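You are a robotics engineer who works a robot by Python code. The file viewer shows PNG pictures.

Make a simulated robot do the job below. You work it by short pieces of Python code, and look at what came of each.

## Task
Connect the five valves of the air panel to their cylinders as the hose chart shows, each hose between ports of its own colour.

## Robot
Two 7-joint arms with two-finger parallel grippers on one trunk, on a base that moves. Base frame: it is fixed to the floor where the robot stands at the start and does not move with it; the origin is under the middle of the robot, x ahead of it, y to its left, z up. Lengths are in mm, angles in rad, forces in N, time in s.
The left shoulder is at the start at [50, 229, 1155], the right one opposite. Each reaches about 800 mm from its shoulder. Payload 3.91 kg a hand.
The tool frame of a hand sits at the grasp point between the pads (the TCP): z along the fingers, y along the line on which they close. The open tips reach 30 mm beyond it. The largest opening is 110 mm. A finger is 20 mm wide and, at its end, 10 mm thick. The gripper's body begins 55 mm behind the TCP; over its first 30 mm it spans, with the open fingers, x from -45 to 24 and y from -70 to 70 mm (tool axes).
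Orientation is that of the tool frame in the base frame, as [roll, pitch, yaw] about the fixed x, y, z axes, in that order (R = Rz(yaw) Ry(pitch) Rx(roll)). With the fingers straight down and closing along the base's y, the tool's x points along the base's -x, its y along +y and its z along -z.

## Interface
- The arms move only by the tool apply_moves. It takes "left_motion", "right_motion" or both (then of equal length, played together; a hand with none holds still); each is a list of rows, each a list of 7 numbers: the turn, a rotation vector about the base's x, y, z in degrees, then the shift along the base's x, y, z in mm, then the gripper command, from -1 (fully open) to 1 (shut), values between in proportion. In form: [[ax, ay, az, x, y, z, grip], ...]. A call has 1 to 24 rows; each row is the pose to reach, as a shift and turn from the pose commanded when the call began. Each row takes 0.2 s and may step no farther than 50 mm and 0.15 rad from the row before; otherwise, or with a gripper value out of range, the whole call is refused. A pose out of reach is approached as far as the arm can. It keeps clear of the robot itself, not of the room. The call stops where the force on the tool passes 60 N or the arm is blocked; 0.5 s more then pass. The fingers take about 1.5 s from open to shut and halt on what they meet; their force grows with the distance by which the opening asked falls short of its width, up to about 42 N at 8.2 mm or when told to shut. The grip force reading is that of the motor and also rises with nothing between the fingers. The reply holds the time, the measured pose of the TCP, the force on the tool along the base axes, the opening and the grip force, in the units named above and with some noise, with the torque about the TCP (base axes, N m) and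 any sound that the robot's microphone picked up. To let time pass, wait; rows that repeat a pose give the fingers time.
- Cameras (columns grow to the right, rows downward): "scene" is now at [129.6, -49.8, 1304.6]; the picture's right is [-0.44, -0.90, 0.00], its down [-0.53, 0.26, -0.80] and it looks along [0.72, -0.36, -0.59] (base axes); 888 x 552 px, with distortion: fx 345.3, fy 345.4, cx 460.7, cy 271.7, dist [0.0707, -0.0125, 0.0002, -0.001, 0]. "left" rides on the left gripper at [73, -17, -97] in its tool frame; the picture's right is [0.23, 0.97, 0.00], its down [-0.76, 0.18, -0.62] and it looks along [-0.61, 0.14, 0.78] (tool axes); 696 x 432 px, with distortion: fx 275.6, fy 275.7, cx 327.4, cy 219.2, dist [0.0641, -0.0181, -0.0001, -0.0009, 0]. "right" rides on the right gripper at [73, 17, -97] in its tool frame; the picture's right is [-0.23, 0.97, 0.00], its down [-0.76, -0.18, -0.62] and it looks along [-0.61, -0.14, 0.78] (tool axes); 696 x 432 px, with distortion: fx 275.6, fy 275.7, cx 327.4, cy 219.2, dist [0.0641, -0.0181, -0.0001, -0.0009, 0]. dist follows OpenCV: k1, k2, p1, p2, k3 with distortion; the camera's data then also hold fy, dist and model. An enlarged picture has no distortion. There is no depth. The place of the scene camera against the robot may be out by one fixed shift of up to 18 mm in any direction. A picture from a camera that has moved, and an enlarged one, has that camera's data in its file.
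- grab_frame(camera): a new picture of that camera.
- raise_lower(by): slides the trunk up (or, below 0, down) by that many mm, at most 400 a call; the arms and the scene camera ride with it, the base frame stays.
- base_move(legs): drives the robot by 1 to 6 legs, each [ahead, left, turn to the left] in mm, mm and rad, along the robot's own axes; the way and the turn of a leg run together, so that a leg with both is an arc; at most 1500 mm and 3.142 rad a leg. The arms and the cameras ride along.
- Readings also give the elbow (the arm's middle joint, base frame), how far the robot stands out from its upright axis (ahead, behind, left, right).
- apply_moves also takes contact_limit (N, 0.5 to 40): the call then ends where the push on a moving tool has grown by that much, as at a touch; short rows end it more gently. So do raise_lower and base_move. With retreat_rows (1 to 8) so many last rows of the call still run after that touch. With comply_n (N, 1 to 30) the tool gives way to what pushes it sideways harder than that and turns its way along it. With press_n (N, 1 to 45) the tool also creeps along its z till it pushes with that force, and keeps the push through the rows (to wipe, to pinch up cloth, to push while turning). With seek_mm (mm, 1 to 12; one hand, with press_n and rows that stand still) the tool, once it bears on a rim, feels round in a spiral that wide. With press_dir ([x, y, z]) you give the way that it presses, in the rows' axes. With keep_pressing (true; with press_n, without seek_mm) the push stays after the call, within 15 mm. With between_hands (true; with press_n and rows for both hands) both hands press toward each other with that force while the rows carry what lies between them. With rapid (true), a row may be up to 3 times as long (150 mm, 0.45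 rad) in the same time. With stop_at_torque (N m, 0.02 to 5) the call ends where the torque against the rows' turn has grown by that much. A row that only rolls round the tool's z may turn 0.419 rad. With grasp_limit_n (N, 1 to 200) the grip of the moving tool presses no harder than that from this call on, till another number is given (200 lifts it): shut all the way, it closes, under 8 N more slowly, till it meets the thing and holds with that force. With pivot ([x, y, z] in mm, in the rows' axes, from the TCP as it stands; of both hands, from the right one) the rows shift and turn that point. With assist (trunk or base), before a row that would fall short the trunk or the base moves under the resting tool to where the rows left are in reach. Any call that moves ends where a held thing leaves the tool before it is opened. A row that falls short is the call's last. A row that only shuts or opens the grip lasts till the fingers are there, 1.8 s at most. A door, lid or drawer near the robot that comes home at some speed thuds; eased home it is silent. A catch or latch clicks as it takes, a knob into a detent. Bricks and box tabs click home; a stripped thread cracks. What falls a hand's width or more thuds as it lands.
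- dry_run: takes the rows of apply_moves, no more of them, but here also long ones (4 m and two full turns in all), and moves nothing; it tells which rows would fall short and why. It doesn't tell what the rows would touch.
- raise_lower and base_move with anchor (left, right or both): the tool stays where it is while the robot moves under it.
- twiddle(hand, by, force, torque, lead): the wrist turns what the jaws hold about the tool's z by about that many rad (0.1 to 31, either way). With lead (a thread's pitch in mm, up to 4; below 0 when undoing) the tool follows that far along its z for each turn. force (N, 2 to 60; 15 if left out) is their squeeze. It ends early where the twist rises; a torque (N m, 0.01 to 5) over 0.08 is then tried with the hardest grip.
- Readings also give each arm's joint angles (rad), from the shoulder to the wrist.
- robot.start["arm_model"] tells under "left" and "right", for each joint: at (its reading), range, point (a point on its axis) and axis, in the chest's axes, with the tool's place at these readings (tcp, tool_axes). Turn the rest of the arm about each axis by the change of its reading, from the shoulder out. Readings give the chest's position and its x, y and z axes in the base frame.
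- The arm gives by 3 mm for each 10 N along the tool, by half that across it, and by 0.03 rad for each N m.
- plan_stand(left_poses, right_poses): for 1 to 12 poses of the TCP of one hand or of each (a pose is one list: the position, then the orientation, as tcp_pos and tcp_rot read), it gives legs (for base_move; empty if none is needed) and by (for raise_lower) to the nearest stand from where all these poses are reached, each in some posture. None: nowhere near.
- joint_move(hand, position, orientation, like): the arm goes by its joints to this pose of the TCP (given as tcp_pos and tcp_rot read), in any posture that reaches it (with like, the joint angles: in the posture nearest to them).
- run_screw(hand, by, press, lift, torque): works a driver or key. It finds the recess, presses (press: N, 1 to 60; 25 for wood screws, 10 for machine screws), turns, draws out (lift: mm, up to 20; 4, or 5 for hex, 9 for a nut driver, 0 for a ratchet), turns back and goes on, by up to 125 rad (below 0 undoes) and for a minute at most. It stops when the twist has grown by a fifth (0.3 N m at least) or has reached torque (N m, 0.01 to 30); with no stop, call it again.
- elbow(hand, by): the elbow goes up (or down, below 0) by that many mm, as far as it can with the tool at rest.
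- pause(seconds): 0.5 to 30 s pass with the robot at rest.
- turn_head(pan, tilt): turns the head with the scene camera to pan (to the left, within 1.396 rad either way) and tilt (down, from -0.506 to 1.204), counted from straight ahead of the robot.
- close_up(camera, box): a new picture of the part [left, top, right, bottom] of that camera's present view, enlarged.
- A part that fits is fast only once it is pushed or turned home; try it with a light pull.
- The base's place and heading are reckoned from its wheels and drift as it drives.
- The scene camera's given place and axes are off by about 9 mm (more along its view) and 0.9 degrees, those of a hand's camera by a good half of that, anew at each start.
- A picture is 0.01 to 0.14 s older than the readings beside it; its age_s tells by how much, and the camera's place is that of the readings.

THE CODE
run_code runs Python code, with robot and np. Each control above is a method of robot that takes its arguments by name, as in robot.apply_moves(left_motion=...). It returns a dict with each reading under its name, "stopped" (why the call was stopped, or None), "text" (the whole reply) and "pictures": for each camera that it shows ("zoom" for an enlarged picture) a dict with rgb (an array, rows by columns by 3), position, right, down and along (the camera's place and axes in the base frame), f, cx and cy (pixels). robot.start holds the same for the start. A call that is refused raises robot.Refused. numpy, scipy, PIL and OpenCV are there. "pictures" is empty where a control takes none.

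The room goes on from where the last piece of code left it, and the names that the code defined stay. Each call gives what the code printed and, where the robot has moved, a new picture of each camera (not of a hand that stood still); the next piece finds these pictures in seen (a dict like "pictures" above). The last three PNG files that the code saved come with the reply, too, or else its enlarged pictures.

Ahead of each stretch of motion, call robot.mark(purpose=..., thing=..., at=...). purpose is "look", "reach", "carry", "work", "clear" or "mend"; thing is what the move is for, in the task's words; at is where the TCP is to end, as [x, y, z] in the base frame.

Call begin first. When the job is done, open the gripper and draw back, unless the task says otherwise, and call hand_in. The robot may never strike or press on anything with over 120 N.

Request:
begin()

```text
The code runs in /workdir/runs/start0.
clock: 0.0
left_tcp_pos: [352.3, -18.7, 1206.3]
left_tcp_rot: [-3.141, 0.001, 3.141]
left_wrist_force: [0.0, -0.3, 0.0]
left_torque: [-0.02, 0.0, 0.02]
left_gripper_width: 110.2
left_grasp_force: 0.0
left_joint angles: [2.028, 0.171, -1.307, 1.571, -1.094, 1.881, -1.604]
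left_elbow: [323.7, 263.9, 1293.5]
right_tcp_pos: [268.3, -318.7, 1203.0]
right_tcp_rot: [3.141, -0.001, -3.141]
right_wrist_force: [0.3, -0.1, 0.1]
right_torque: [-0.01, 0.01, 0.02]
right_gripper_width: 109.7
right_grasp_force: 0.1
right_joint angles: [0.098, 2.004, 0.585, 2.114, -0.819, 1.855, -2.374]
right_elbow: [53.6, -504.7, 1298.7]
trunk travel left (down, up): [-375.0, 128.0]
robot x, y, heading: [-0.2, -4.8, -0.003]
stands out: [402.0, 295.0, 323.0, 579.0]
chest position: [0.1, -0.3, 1155.2]
chest axes: [[1.0, 0.0, 0.0], [0.0, 1.0, 0.0], [0.0, 0.0, 1.0]]
head pan, tilt: [-0.461, 0.637]
at 0 s; pictures: scene, right, left
```

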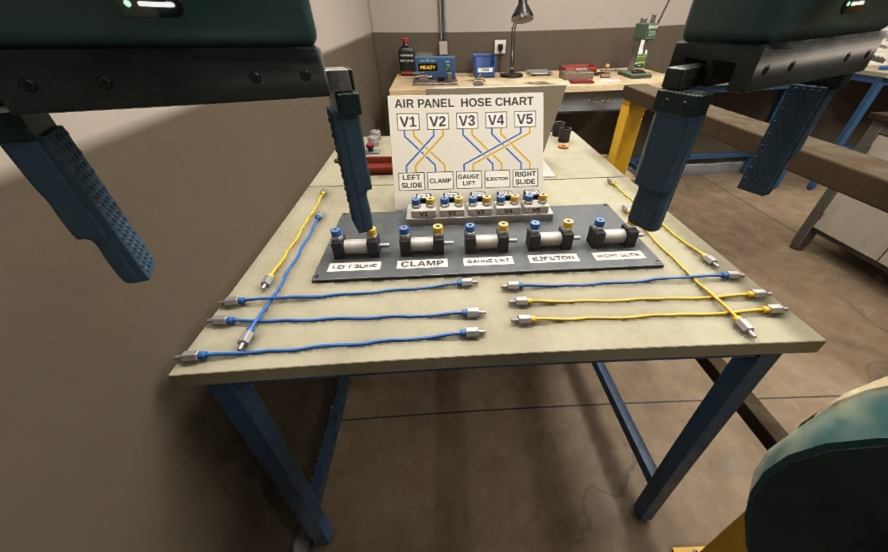

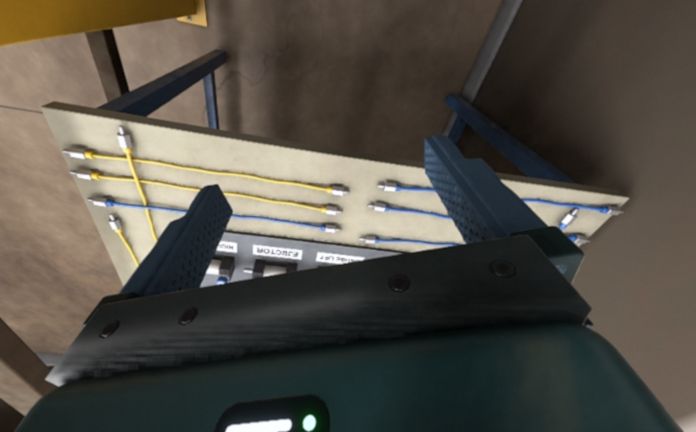

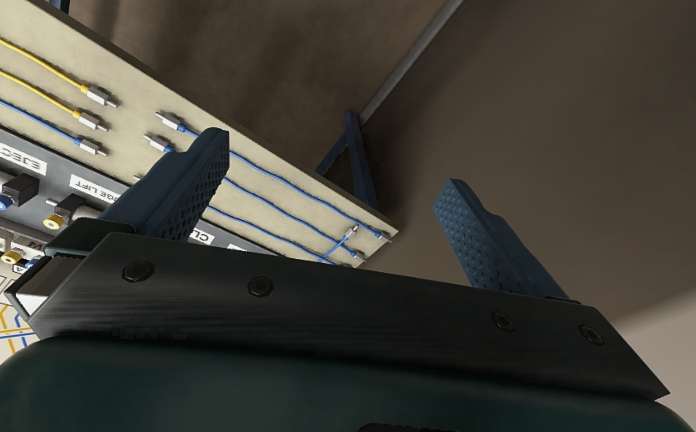

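```python
import json, time
print(robot.start.keys())
for k,v in robot.start['pictures'].items():
    print(k,{kk:(vv if kk!='rgb' else vv.shape) for kk,vv in v.items()})
print(robot.start['arm_model'])
a=robot.close_up(camera='scene',box=[380,85,560,225])
b=robot.close_up(camera='scene',box=[305,180,490,295])
c=robot.close_up(camera='scene',box=[480,180,665,295])
print(a['text'])
print({kk:(vv if kk!='rgb' else vv.shape) for kk,vv in a['pictures']['zoom'].items()})
```

```text
dict_keys(['stopped', 'text', 'clock', 'left_tcp_pos', 'left_tcp_rot', 'left_wrist_force', 'left_torque', 'left_gripper_width', 'left_grasp_force', 'left_joint angles', 'left_elbow', 'right_tcp_pos', 'right_tcp_rot', 'right_wrist_force', 'right_torque', 'right_gripper_width', 'right_grasp_force', 'right_joint angles', 'right_elbow', 'trunk travel left (down, up)', 'robot x, y, heading', 'stands out', 'chest position', 'chest axes', 'head pan, tilt', 'pictures', 'arm_model'])
scene {'position': array([ 129.6,  -49.8, 1304.6]), 'right': array([-0.4446, -0.8957,  0.    ]), 'down': array([-0.5328,  0.2644, -0.8039]), 'along': array([ 0.7201, -0.3574, -0.5948]), 'f': 345.3, 'cx': 460.7, 'cy': 271.7, 'fy': 345.4, 'dist': array([ 0.0707, -0.0125,  0.0002, -0.001 ,  0.    ]), 'model': 'radial', 'age_s': 0.056, 'rgb': (552, 888, 3)}
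right {'position': array([ 195.9, -303.1, 1300.7]), 'right': array([ 2.263e-01,  9.740e-01, -6.000e-04]), 'down': array([ 0.7612, -0.1765,  0.624 ]), 'along': array([ 0.6076, -0.1417, -0.7815]), 'f': 275.6, 'cx': 327.4, 'cy': 219.2, 'fy': 275.7, 'dist': array([ 0.0641, -0.0181, -0.0001, -0.0009,  0.    ]), 'model': 'radial', 'age_s': 0.027, 'rgb': (432, 696, 3)}
left {'position': array([ 278.6,  -36.9, 1304.4]), 'right': array([-2.273e-01,  9.738e-01,  4.000e-04]), 'down': array([0.7617, 0.1776, 0.6231]), 'along': array([ 0.6068,  0.1419, -0.7821]), 'f': 275.6, 'cx': 327.4, 'cy': 219.2, 'fy': 275.7, 'dist': array([ 0.0641, -0.0181, -0.0001, -0.0009,  0.    ]), 'model': 'radial', 'age_s': 0.028, 'rgb': (432, 696, 3)}
{'left': {'at': [2.02877, 0.17122, -1.30638, 1.5708, -1.09485, 1.88234, -1.60413], 'range': [[-1.15192, 2.96706], [-0.40143, 2.56563], [-2.56563, 2.56563], [0.03491, 2.51327], [-2.86234, 2.86234], [-2.00713, 2.00713], [-3.00197, 3.00197]], 'point': [[50.0, 164.6, 0.0], [50.0, 229.0, 0.0], [132.2, 244.8, 40.5], [324.6, 262.8, 141.2], [345.4, 174.9, 179.4], [351.9, -19.1, 242.0], [351.9, -19.2, 187.0]], 'axis': [[0.0, -1.0, 0.0], [-0.4421, 0.0, 0.897], [-0.8839, -0.1704, -0.4356], [0.4667, -0.2575, -0.8461], [-0.032, 0.9511, -0.3071], [0.9994, 0.0334, -0.0005], [0.0004, 0.0007, 1.0]], 'slides': [False, False, False, False, False, False, False], 'tcp': [351.8, -19.3, 52.0], 'tool_axes': [[-1.0, -0.0001, 0.0004], [-0.0001, 1.0, -0.0007], [-0.0004, -0.0007, -1.0]]}, 'right': {'at': [0.09704, 2.00311, 0.58486, 2.11359, -0.81804, 1.85616, -2.37365], 'range': [[-1.15192, 2.96706], [-0.40143, 2.56563], [-2.56563, 2.56563], [0.03491, 2.51327], [-2.86234, 2.86234], [-2.00713, 2.00713], [-3.00197, 3.00197]], 'point': [[50.0, -164.6, 0.0], [50.0, -229.0, 0.0], [46.2, -313.4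, 38.8], [53.0, -505.8, 140.9], [126.6, -455.0, 181.0], [267.4, -318.9, 238.3], [267.4, -318.9, 183.3]], 'axis': [[0.0, -1.0, 0.0], [-0.9953, 0.0, -0.0969], [-0.0406, -0.908, 0.417], [-0.6229, 0.3493, 0.7], [0.6899, 0.6671, 0.281], [-0.695, 0.719, -0.0006], [0.0, -0.0007, -1.0]], 'slides': [False, False, False, False, False, False, False], 'tcp': [267.4, -319.0, 48.3], 'tool_axes': [[-1.0, -0.0004, 0.0], [-0.0004, 1.0, -0.0007], [0.0, -0.0007, -1.0]]}}
4.02 times; it has an f, cx and cy of its own
{'position': array([ 129.6,  -49.8, 1304.6]), 'right': array([-0.4446, -0.8957,  0.    ]), 'down': array([-0.5328,  0.2644, -0.8039]), 'along': array([ 0.7201, -0.3574, -0.5948]), 'f': 1386.4, 'cx': 406.8, 'cy': 735.6, 'age_s': 0.056, 'rgb': (549, 888, 3)}
at 0 s; pictures: 002_zoom.png, 003_zoom.png, 004_zoom.png
```

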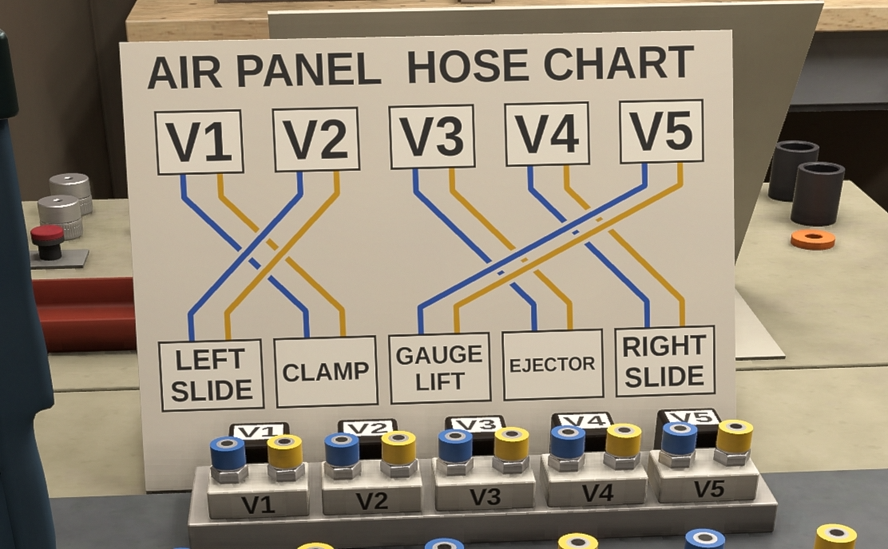

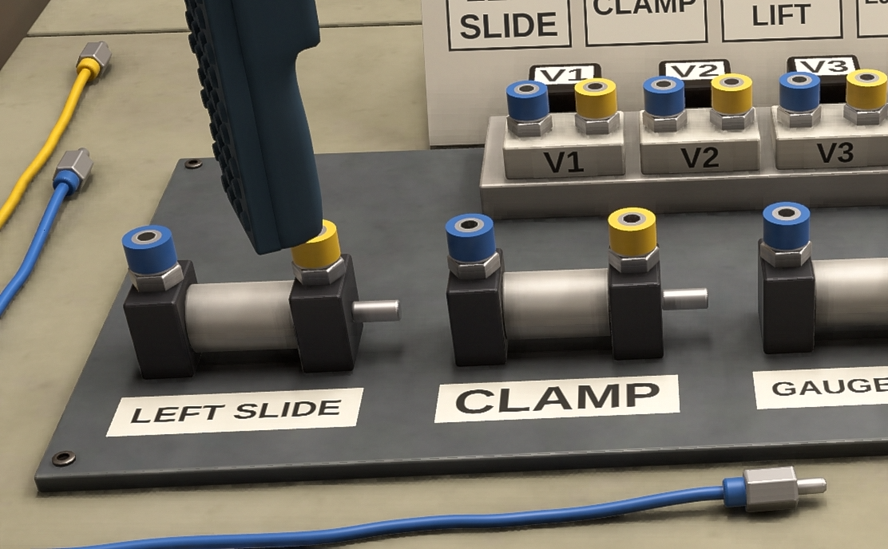

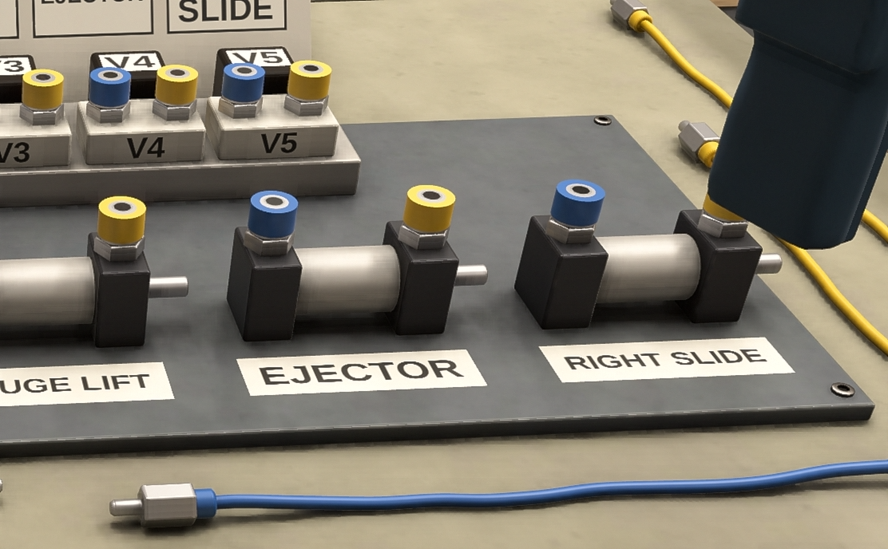

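```python
import cv2
from PIL import Image
Z={}
Z['a']=robot.close_up(camera='scene',box=[160,260,360,385])['pictures']['zoom']
Z['b']=robot.close_up(camera='scene',box=[420,255,580,355])['pictures']['zoom']
Z['c']=robot.close_up(camera='scene',box=[640,235,840,360])['pictures']['zoom']
S0=robot.start['pictures']
```

```text
at 0 s; pictures: 005_zoom.png, 006_zoom.png, 007_zoom.png
```

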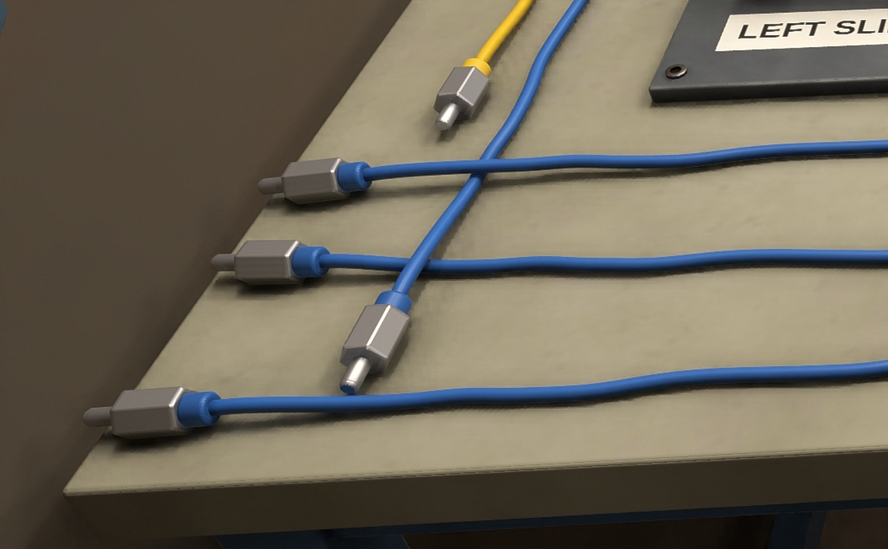

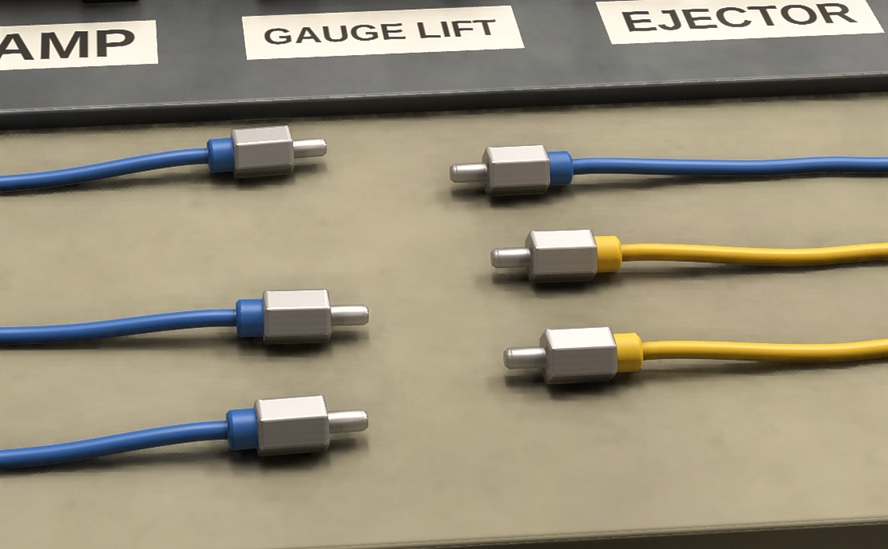

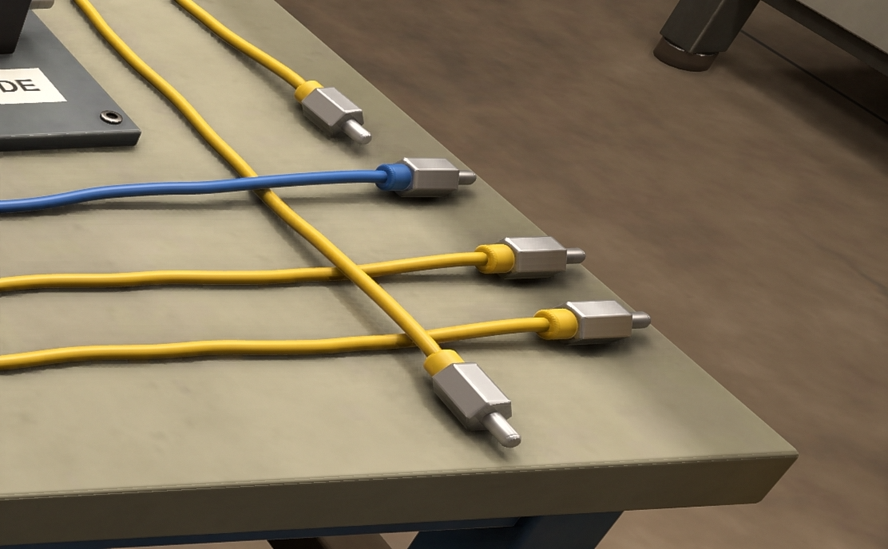

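```python
Z['d']=robot.close_up(camera='right',box=[270,160,430,260])['pictures']['zoom']
Z['e']=robot.close_up(camera='right',box=[30,95,230,260])['pictures']['zoom']
Z['f']=robot.close_up(camera='left',box=[0,70,220,270])['pictures']['zoom']
```

```text
at 0 s; pictures: 008_zoom.png, 009_zoom.png, 010_zoom.png
```

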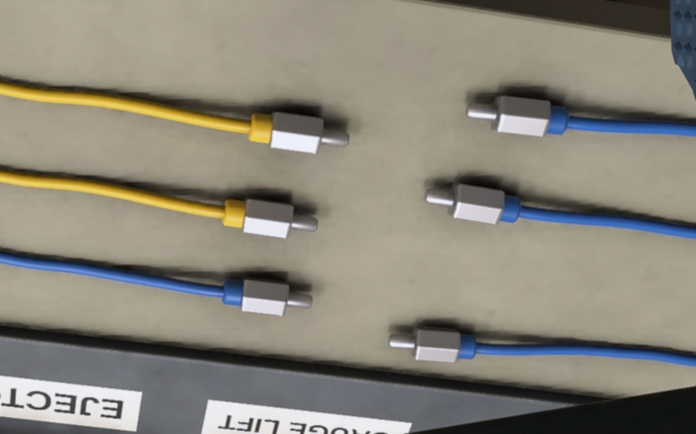

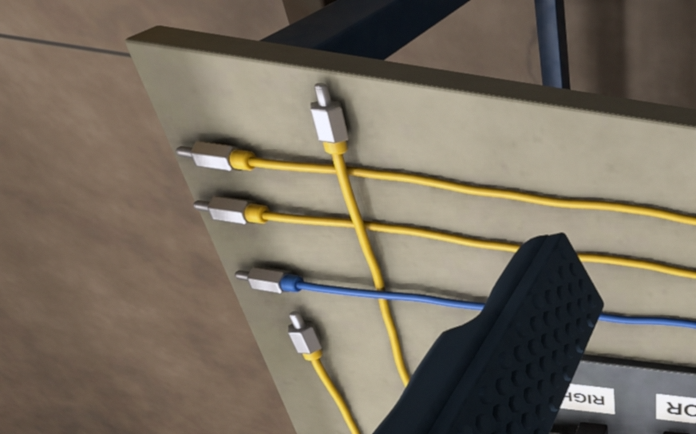

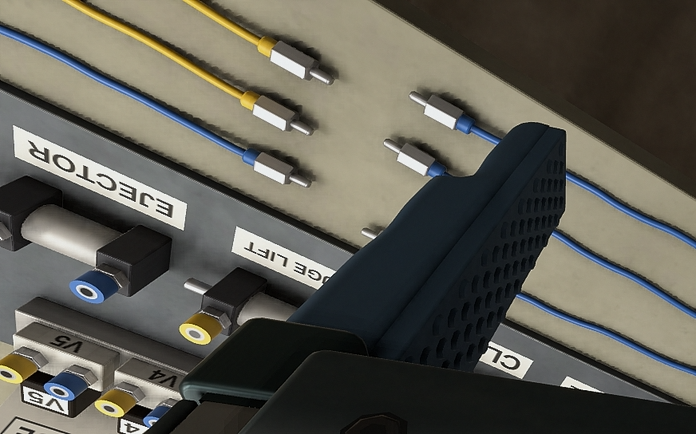

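```python
from scipy.spatial.transform import Rotation as Rot
def ray(p,u,v):
    fy=p.get('fy',p['f'])
    if 'dist' in p and p['dist'] is not None:
        K=np.array([[p['f'],0,p['cx']],[0,fy,p['cy']],[0,0,1.]])
        x,y=cv2.undistortPoints(np.array([[[u,v]]],float),K,np.array(p['dist'],float))[0,0]
    else:
        x=(u-p['cx'])/p['f']; y=(v-p['cy'])/fy
    d=x*np.array(p['right'])+y*np.array(p['down'])+np.array(p['along'])
    return np.array(p['position'],float), d/np.linalg.norm(d)
def proj(p,X):
    X=np.atleast_2d(X)-np.array(p['position'])
    c=np.stack([X@np.array(p['right']),X@np.array(p['down']),X@np.array(p['along'])],1)
    fy=p.get('fy',p['f'])
    K=np.array([[p['f'],0,p['cx']],[0,fy,p['cy']],[0,0,1.]])
    d=np.array(p['dist'],float) if p.get('dist') is not None else np.zeros(5)
    return cv2.projectPoints(c,np.zeros(3),np.zeros(3),K,d)[0][:,0]
def tri(*obs):
    A=np.zeros((3,3));b=np.zeros(3);rs=[]
    for p,u,v in obs:
        o,d=ray(p,u,v);M=np.eye(3)-np.outer(d,d);A+=M;b+=M@o;rs.append((o,M))
    X=np.linalg.solve(A,b)
    return X.round(1),[round(float(np.linalg.norm(M@(X-o))),1) for o,M in rs]
def onz(p,u,v,z):
    o,d=ray(p,u,v);return o+d*(z-o[2])/d[2]
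np.set_printoptions(suppress=True,precision=2,linewidth=160)
print(tri((Z['b'],504,358),(Z['d'],348,139),(Z['f'],333,81)))
print(tri((Z['b'],491,258),(Z['d'],318,225),(Z['f'],312,131)))
print(tri((Z['b'],450,173),(Z['d'],312,301),(Z['f'],311,183)))
print(tri((Z['b'],368,421),(Z['d'],468,111),(Z['f'],410,94)))
print(tri((Z['b'],368,315),(Z['d'],426,197),(Z['f'],384,141)))
print(tri((Z['d'],348,139),(Z['f'],333,81)))
print(tri((Z['d'],468,111),(Z['f'],410,94)))
print('corner',tri((Z['c'],797,453),(Z['e'],127,41)))
```

```text
(array([ 487.7, -325. ,  858.3]), [8.8, 2.9, 8.8])
(array([ 529.7, -346.9,  860. ]), [8.6, 2.7, 8.4])
(array([ 576.2, -358.8,  859. ]), [9.3, 3.2, 8.7])
(array([ 485. , -272.2,  857.6]), [7.8, 2.3, 8.1])
(array([ 526.7, -296.2,  857.8]), [8.0, 2.5, 8.0])
(array([ 493.5, -327.1,  841.3]), [2.4, 2.4])
(array([ 490.2, -272.5,  842.5]), [2.5, 2.5])
corner (array([ 229.9, -722.7,  887. ]), [2.7, 2.7])
at 0 s; pictures: none, as the robot has not moved
```

```python
sc=S0['scene']
zt=842
for n,(u,v) in dict(FL=(169,376),FR=(825,341),pFL=(312,280),pFR=(663,264),pBL=(343,212),pBR=(609,204)).items():
    print(n,onz(sc,u,v,zt))
FL=onz(Z['a'],64,491,zt);FR=onz(Z['c'],797,453,zt)
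print(FL,FR,np.linalg.norm(FL-FR),np.arctan2(*( (FL-FR)[[1,0]]))-np.pi/2)
Z['g']=robot.close_up(camera='scene',box=[305,180,490,295])['pictures']['zoom']
Z['h']=robot.close_up(camera='scene',box=[480,180,665,295])['pictures']['zoom']
print('EJ blue',tri((Z['h'],273,200),(Z['f'],88,293)))
print('GL yel',tri((Z['h'],122,207),(Z['f'],196,333)))
print('V5 blue',tri((Z['h'],243,70),(Z['f'],62,391)))
print('V5 yel',tri((Z['h'],310,69),(Z['f'],6,375)))
print('V4 yel',tri((Z['h'],177,74),(Z['f'],112,409)))
Z['i']=robot.close_up(camera='scene',box=[230,170,400,300])['pictures']['zoom']
Z['j']=robot.close_up(camera='scene',box=[590,165,760,280])['pictures']['zoom']
Z['k']=robot.close_up(camera='scene',box=[400,180,560,240])['pictures']['zoom']
```

```text
FL [647.26 197.01 842.  ]
FR [ 238.11 -793.77  842.  ]
pFL [805.12 -27.66 842.  ]
pFR [ 511.47 -753.12  842.  ]
pBL [1101.98 -151.58  842.  ]
pBR [ 797.88 -879.67  842.  ]
[649.6  197.74 842.  ] [ 237.85 -796.77  842.  ] 1076.3695334526296 -0.3925313943181781
EJ blue (array([ 656.2, -485.5,  938.8]), [7.9, 7.9])
GL yel (array([ 677.6, -417.9,  941.5]), [7.9, 7.9])
V5 blue (array([ 780.8, -557.5,  937.2]), [8.4, 8.4])
V5 yel (array([ 774.4, -597.8,  933.2]), [7.2, 7.2])
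V4 yel (array([ 804.5, -533. ,  930.8]), [8.0, 8.0])
at 0 s; pictures: 013_zoom.png, 014_zoom.png, 015_zoom.png
```

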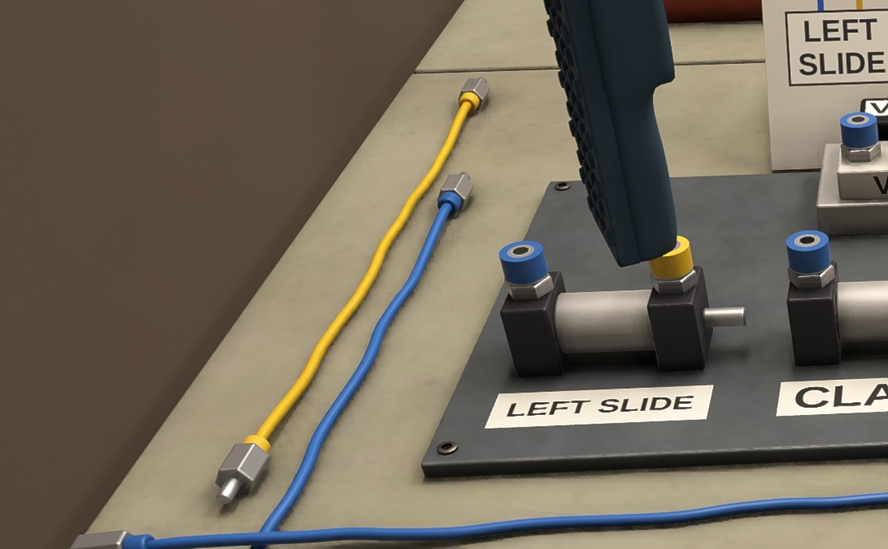

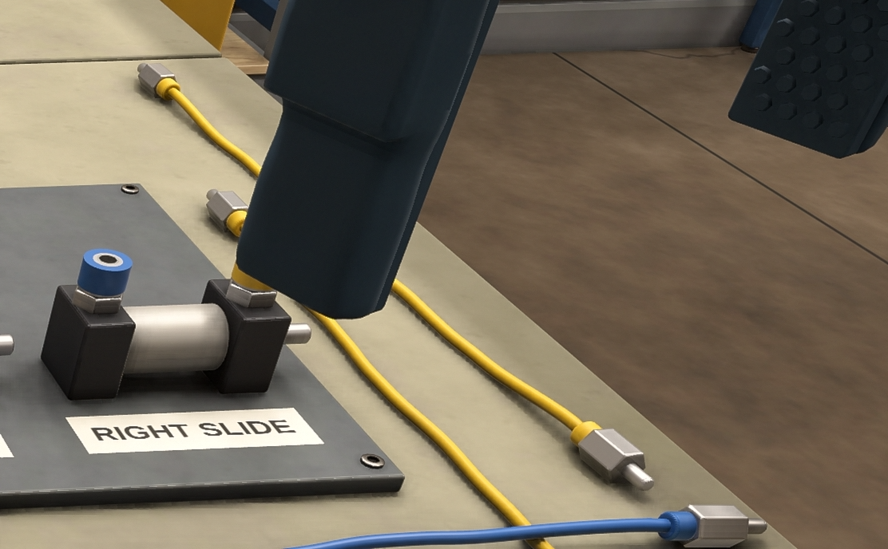

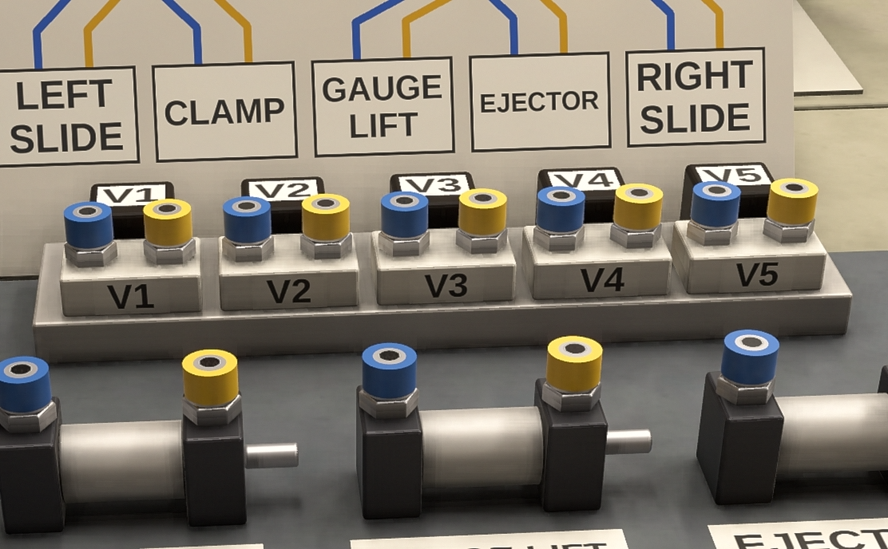

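```python
th=-0.3925; O=(FL+FR)/2; O[2]=0
def T2(X):
    X=np.array(X,float)-O; c,s=np.cos(th),np.sin(th)
    return np.array([c*X[0]+s*X[1],-s*X[0]+c*X[1],X[2]])
print('robot',T2([0,-4.8,0]))
r=S0['right'];l=S0['left']
print('wall floor',T2(onz(r,500,5,0)),T2(onz(r,462,85,0)),T2(onz(l,440,8,0)),T2(onz(l,362,112,0)))
print('legs',T2(onz(sc,322,545,0)),T2(onz(sc,642,519,0)),T2(onz(r,218,52,0)),T2(onz(r,452,98,0)))
print('machine foot',T2(onz(r,207,26,0)),T2(onz(r,178,20,0)),T2(onz(sc,672,548,0)),T2(onz(sc,745,520,0)))
for n,(u,v) in dict(pFL=(312,280),pFR=(663,264),pBL=(343,212),pBR=(609,204)).items():
    print(n,T2(onz(sc,u,v,zt+6)))
print('chart bottom left',T2(onz(Z['g'],428,148,zt+6)))
vp=[(88,211),(167,208),(247,206),(326,203),(405,201),(483,198),(561,195),(639,192),(716,190),(794,187)]
for zz in (915,930):
    print('valves',np.array([T2(onz(Z['k'],u,v,zz)) for u,v in vp]).round(0).tolist())
    print('cyl',np.array([T2(onz(Z['g'],u,v,zz)) for u,v in [(148,236),(469,223),(632,218),(786,212)]]+[T2(onz(Z['h'],u,v,zz)) for u,v in [(122,207),(273,200),(431,195),(580,190)]]).round(0).tolist())
zp=zt+8
tips=dict(L1o=('a',258,186),L1i=('b',327,147),L2o=('a',212,263),L2i=('b',368,315),L3o=('a',84,418),L3i=('b',368,421),SBn=('a',349,388),SBf=('i',466,175),SYLn=('a',443,126),SYLf=('i',480,79),
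 R1i=('b',450,173),R1o=('c',476,177),R2i=('b',491,258),R2o=('c',585,255),R3i=('b',504,358),R3o=('c',651,320),SY1n=('c',514,441),SY1f=('j',209,192),SY2n=('c',366,139),SY2f=('j',141,66))
for n,(k,u,v) in tips.items(): print(n,T2(onz(Z[k],u,v,zp)))
print('plug dims',[T2(onz(Z['b'],u,358,zp))[1].round(1) for u in (504,544,616,641)])
Z['m']=robot.close_up(camera='scene',box=[560,300,888,552])['pictures']['zoom']
Z['n']=robot.close_up(camera='scene',box=[240,0,640,250])['pictures']['zoom']
```

```text
robot [-522.71  102.58    0.  ]
wall floor [-287.12  527.2     0.  ] [-20.8  518.66   0.  ] [-456.74  544.2     0.  ] [-11.69 548.39   0.  ]
legs [ 25.39 499.29   0.  ] [  24.93 -492.17    0.  ] [  25.91 -499.29    0.  ] [ 34.1  500.56   0.  ]
machine foot [ -52.18 -531.74    0.  ] [ -51.12 -635.02    0.  ] [ -48.19 -543.77    0.  ] [  10.94 -808.84    0.  ]
pFL [221.94 385.8  848.  ]
pFR [ 228.03 -386.66  848.  ]
pBL [539.46 384.86 848.  ]
pBR [ 537.01 -393.94  848.  ]
chart bottom left [537.61 238.19 848.  ]
valves [[471.0, 171.0, 915.0], [472.0, 133.0, 915.0], [472.0, 95.0, 915.0], [473.0, 57.0, 915.0], [472.0, 19.0, 915.0], [473.0, -18.0, 915.0], [474.0, -57.0, 915.0], [475.0, -95.0, 915.0], [475.0, -133.0, 915.0], [476.0, -171.0, 915.0]]
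cyl [[319.0, 344.0, 915.0], [321.0, 193.0, 915.0], [321.0, 115.0, 915.0], [321.0, 41.0, 915.0], [321.0, -37.0, 915.0], [323.0, -113.0, 915.0], [323.0, -191.0, 915.0], [323.0, -267.0, 915.0]]
valves [[438.0, 169.0, 930.0], [439.0, 133.0, 930.0], [439.0, 96.0, 930.0], [440.0, 59.0, 930.0], [439.0, 23.0, 930.0], [440.0, -13.0, 930.0], [441.0, -50.0, 930.0], [442.0, -87.0, 930.0], [442.0, -123.0, 930.0], [442.0, -160.0, 930.0]]
cyl [[292.0, 335.0, 930.0], [294.0, 190.0, 930.0], [293.0, 115.0, 930.0], [294.0, 43.0, 930.0], [294.0, -32.0, 930.0], [296.0, -104.0, 930.0], [296.0, -180.0, 930.0], [296.0, -252.0, 930.0]]
L1o [158.83 540.01 850.  ]
L1i [189.12  33.43 850.  ]
L2o [109.91 536.05 850.  ]
L2i [ 94.49  29.56 850.  ]
L3o [ 27.52 542.57 850.  ]
L3i [ 44.76  35.89 850.  ]
SBn [ 35.83 449.47 850.  ]
SBf [543.36 443.38 850.  ]
SYLn [196.52 474.02 850.  ]
SYLf [707.17 473.   850.  ]
R1i [170.06 -11.37 850.  ]
R1o [ 173.98 -527.99  850.  ]
R2i [120.98 -18.23 850.  ]
R2o [ 114.19 -535.98  850.  ]
R3i [ 70.43 -13.56 850.  ]
R3o [  70.56 -531.16  850.  ]
SY1n [   7.   -420.43  850.  ]
SY1f [ 522.08 -426.05  850.  ]
SY2n [ 208.07 -495.09  850.  ]
SY2f [ 722.61 -466.51  850.  ]
plug dims [np.float64(-13.6), np.float64(-27.0), np.float64(-51.3), np.float64(-59.7)]
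at 0 s; pictures: 016_zoom.png, 017_zoom.png
```

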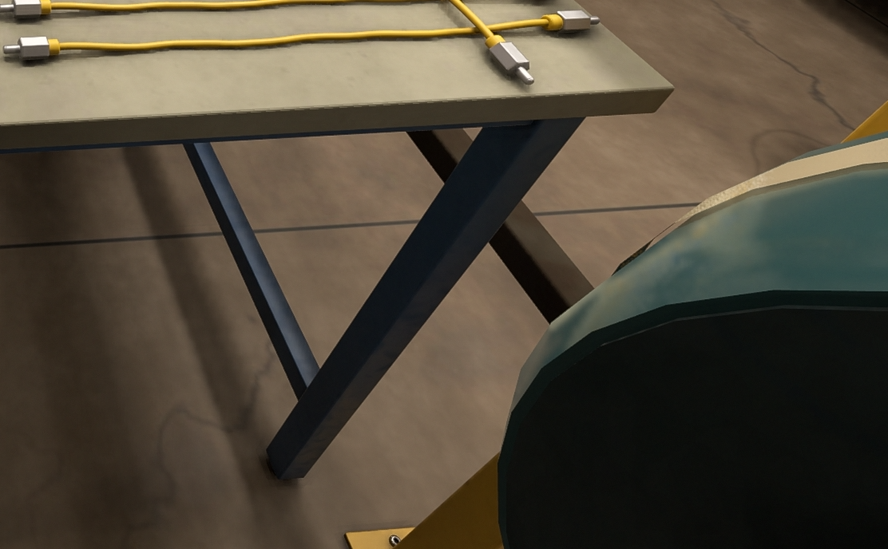

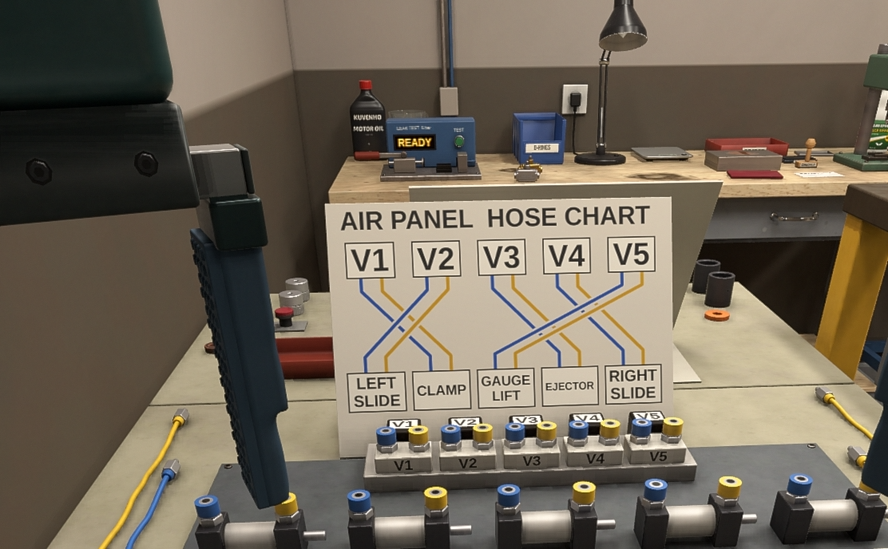

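```python
Z['o']=robot.close_up(camera='scene',box=[590,60,888,300])['pictures']['zoom']
Z['p']=robot.close_up(camera='right',box=[0,0,260,150])['pictures']['zoom']
for z in (0,300,600,900,1000,1100):
    print(z,'post scene',T2(onz(Z['m'],398,548,z)),T2(onz(Z['m'],888,103,z)),'right cam',T2(onz(r,0,45,z)))
# kinematics
AM=robot.start['arm_model']
def fk(h,q):
    m=AM[h];R=np.eye(3);t=np.zeros(3);P=[];A=[]
    for i in range(7):
        a=np.array(m['axis'][i]);a=a/np.linalg.norm(a);p=np.array(m['point'][i])
        P.append(R@p+t);A.append(R@a)
        Ri=Rot.from_rotvec(a*(q[i]-m['at'][i])).as_matrix()
        t=R@(p-Ri@p)+t;R=R@Ri
    return R@np.array(m['tcp'])+t,R@np.array(m['tool_axes']).T,np.array(P),np.array(A)
for h in ('left','right'):
    print(h,fk(h,np.zeros(7)))
```

```text
0 post scene [ -67.95 -607.48   -0.  ] [  627.21 -2146.87     0.  ] right cam [  154.52 -1317.12     0.  ]
300 post scene [-141.03 -442.36  300.  ] [  394.27 -1627.76   300.  ] right cam [   66.38 -1035.96   300.  ]
600 post scene [-214.11 -277.24  600.  ] [  161.34 -1108.65   600.  ] right cam [ -21.75 -754.8   600.  ]
900 post scene [-287.19 -112.12  900.  ] [ -71.6  -589.54  900.  ] right cam [-109.89 -473.64  900.  ]
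1000 post scene [-311.55  -57.08 1000.  ] [-149.24 -416.5  1000.  ] right cam [-139.27 -379.92 1000.  ]
1100 post scene [-335.91   -2.04 1100.  ] [-226.89 -243.46 1100.  ] right cam [-168.65 -286.2  1100.  ]
left (array([  49.76,  229.04, -799.93]), array([[-1., -0., -0.],
       [-0.,  1.,  0.],
       [ 0.,  0., -1.]]), array([[  50.  ,  164.6 ,    0.  ],
       [  50.  ,  229.  ,    0.  ],
       [  49.98,  228.96,  -92.99],
       [  69.93,  229.02, -309.98],
       [  49.87,  229.01, -405.98],
       [  49.89,  229.05, -609.93],
       [  49.82,  229.03, -664.93]]), array([[ 0., -1.,  0.],
       [ 1.,  0., -0.],
       [ 0., -0.,  1.],
       [-0., -1., -0.],
       [ 0., -0.,  1.],
       [ 0., -1., -0.],
       [ 0., -0.,  1.]]))
right (array([  49.97, -229.03, -799.94]), array([[-1.,  0.,  0.],
       [ 0.,  1., -0.],
       [-0., -0., -1.]]), array([[  50.  , -164.6 ,    0.  ],
       [  50.  , -229.  ,    0.  ],
       [  49.98, -229.04,  -92.97],
       [  69.98, -229.06, -309.97],
       [  49.94, -229.03, -405.9 ],
       [  49.99, -228.98, -609.94],
       [  49.96, -229.01, -664.94]]), array([[ 0., -1.,  0.],
       [-1.,  0., -0.],
       [ 0.,  0., -1.],
       [-0., -1., -0.],
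       [ 0.,  0., -1.],
       [-0., -1., -0.],
       [ 0., -0., -1.]]))
at 0 s; pictures: 018_zoom.png, 019_zoom.png
```

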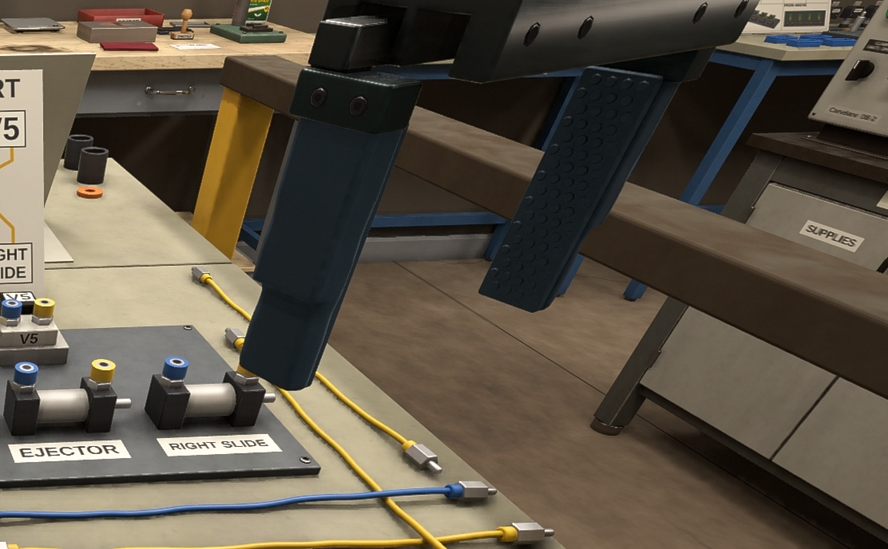

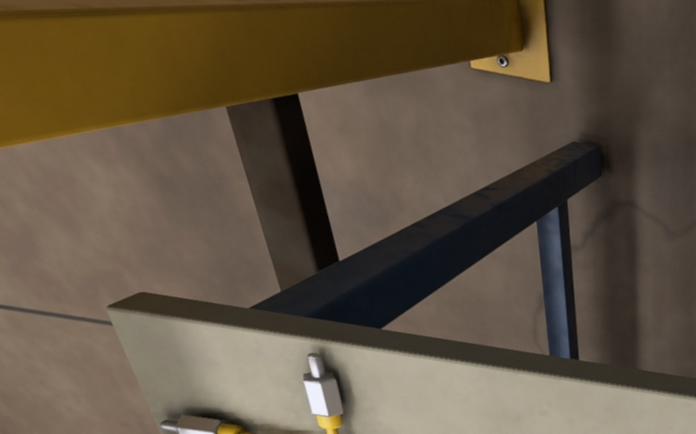

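```python
def onv(p,u,v,vv):
    o,d=ray(p,u,v);o2=T2(o);d2=T2(o+d)-o2
    return o2+d2*(vv-o2[1])/d2[1]
print('post foot',T2(onz(Z['p'],522,51,8)),T2(onz(Z['p'],520,5,8)))
for vv in (-560,-580):
    print(vv,'rail low edge',onv(Z['o'],888,392,vv),onv(Z['o'],580,250,vv),'upper',onv(Z['o'],888,320,vv),onv(Z['o'],600,208,vv),onv(Z['o'],226,58,vv))
    print('post edge',onv(Z['p'],0,146,vv),onv(Z['p'],300,92,vv))
# clean fast FK
def mk(h):
    s=1 if h=='left' else -1
    P=np.array([[50,229*s,0],[50,229*s,0],[50,229*s,-93],[70,229*s,-310],[50,229*s,-406],[50,229*s,-610],[50,229*s,-665]],float)
    A=np.array([[0,-1,0],[s,0,0],[0,0,s],[0,-1,0],[0,0,s],[0,-1,0],[0,0,s]],float)
    return P,A,np.array([50,229*s,-800.]),np.diag([-1.,1,-1])
KM={h:mk(h) for h in ('left','right')}
LIM=np.array(AM['left']['range'])
def rod(a,q):
    K=np.array([[0,-a[2],a[1]],[a[2],0,-a[0]],[-a[1],a[0],0]]);return np.eye(3)+np.sin(q)*K+(1-np.cos(q))*K@K
def fk(h,q):
    P0,A0,t0,R0=KM[h];R=np.eye(3);t=np.zeros(3);P=np.zeros((7,3));A=np.zeros((7,3))
    for i in range(7):
        P[i]=R@P0[i]+t;A[i]=R@A0[i]
        Ri=rod(A0[i],q[i]);t=R@(P0[i]-Ri@P0[i])+t;R=R@Ri
    return R@t0+t,R@R0,P,A
for h in KM: print(fk(h,AM[h]['at'])[0],AM[h]['tcp'])
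```

```text
post foot [ -81.21 -563.46    8.  ] [-131.35 -560.24    8.  ]
-560 rail low edge [   7.92 -560.   1050.56] [ 250.44 -560.   1050.49] upper [  33.27 -560.   1087.01] [ 252.96 -560.   1085.57] [ 968.15 -560.   1086.65]
post edge [ -82.09 -560.    810.14] [ -81.77 -560.    528.86]
-580 rail low edge [  19.67 -580.   1042.98] [ 269.41 -580.   1042.91] upper [  45.77 -580.   1080.52] [ 272.01 -580.   1079.04] [1008.53 -580.   1080.15]
post edge [ -75.79 -580.    788.9 ] [ -75.45 -580.    495.44]
[351.82 -19.26  52.05] [351.8, -19.3, 52.0]
[ 267.41 -319.04   48.29] [267.4, -319.0, 48.3]
at 0 s; pictures: none, as the robot has not moved
```

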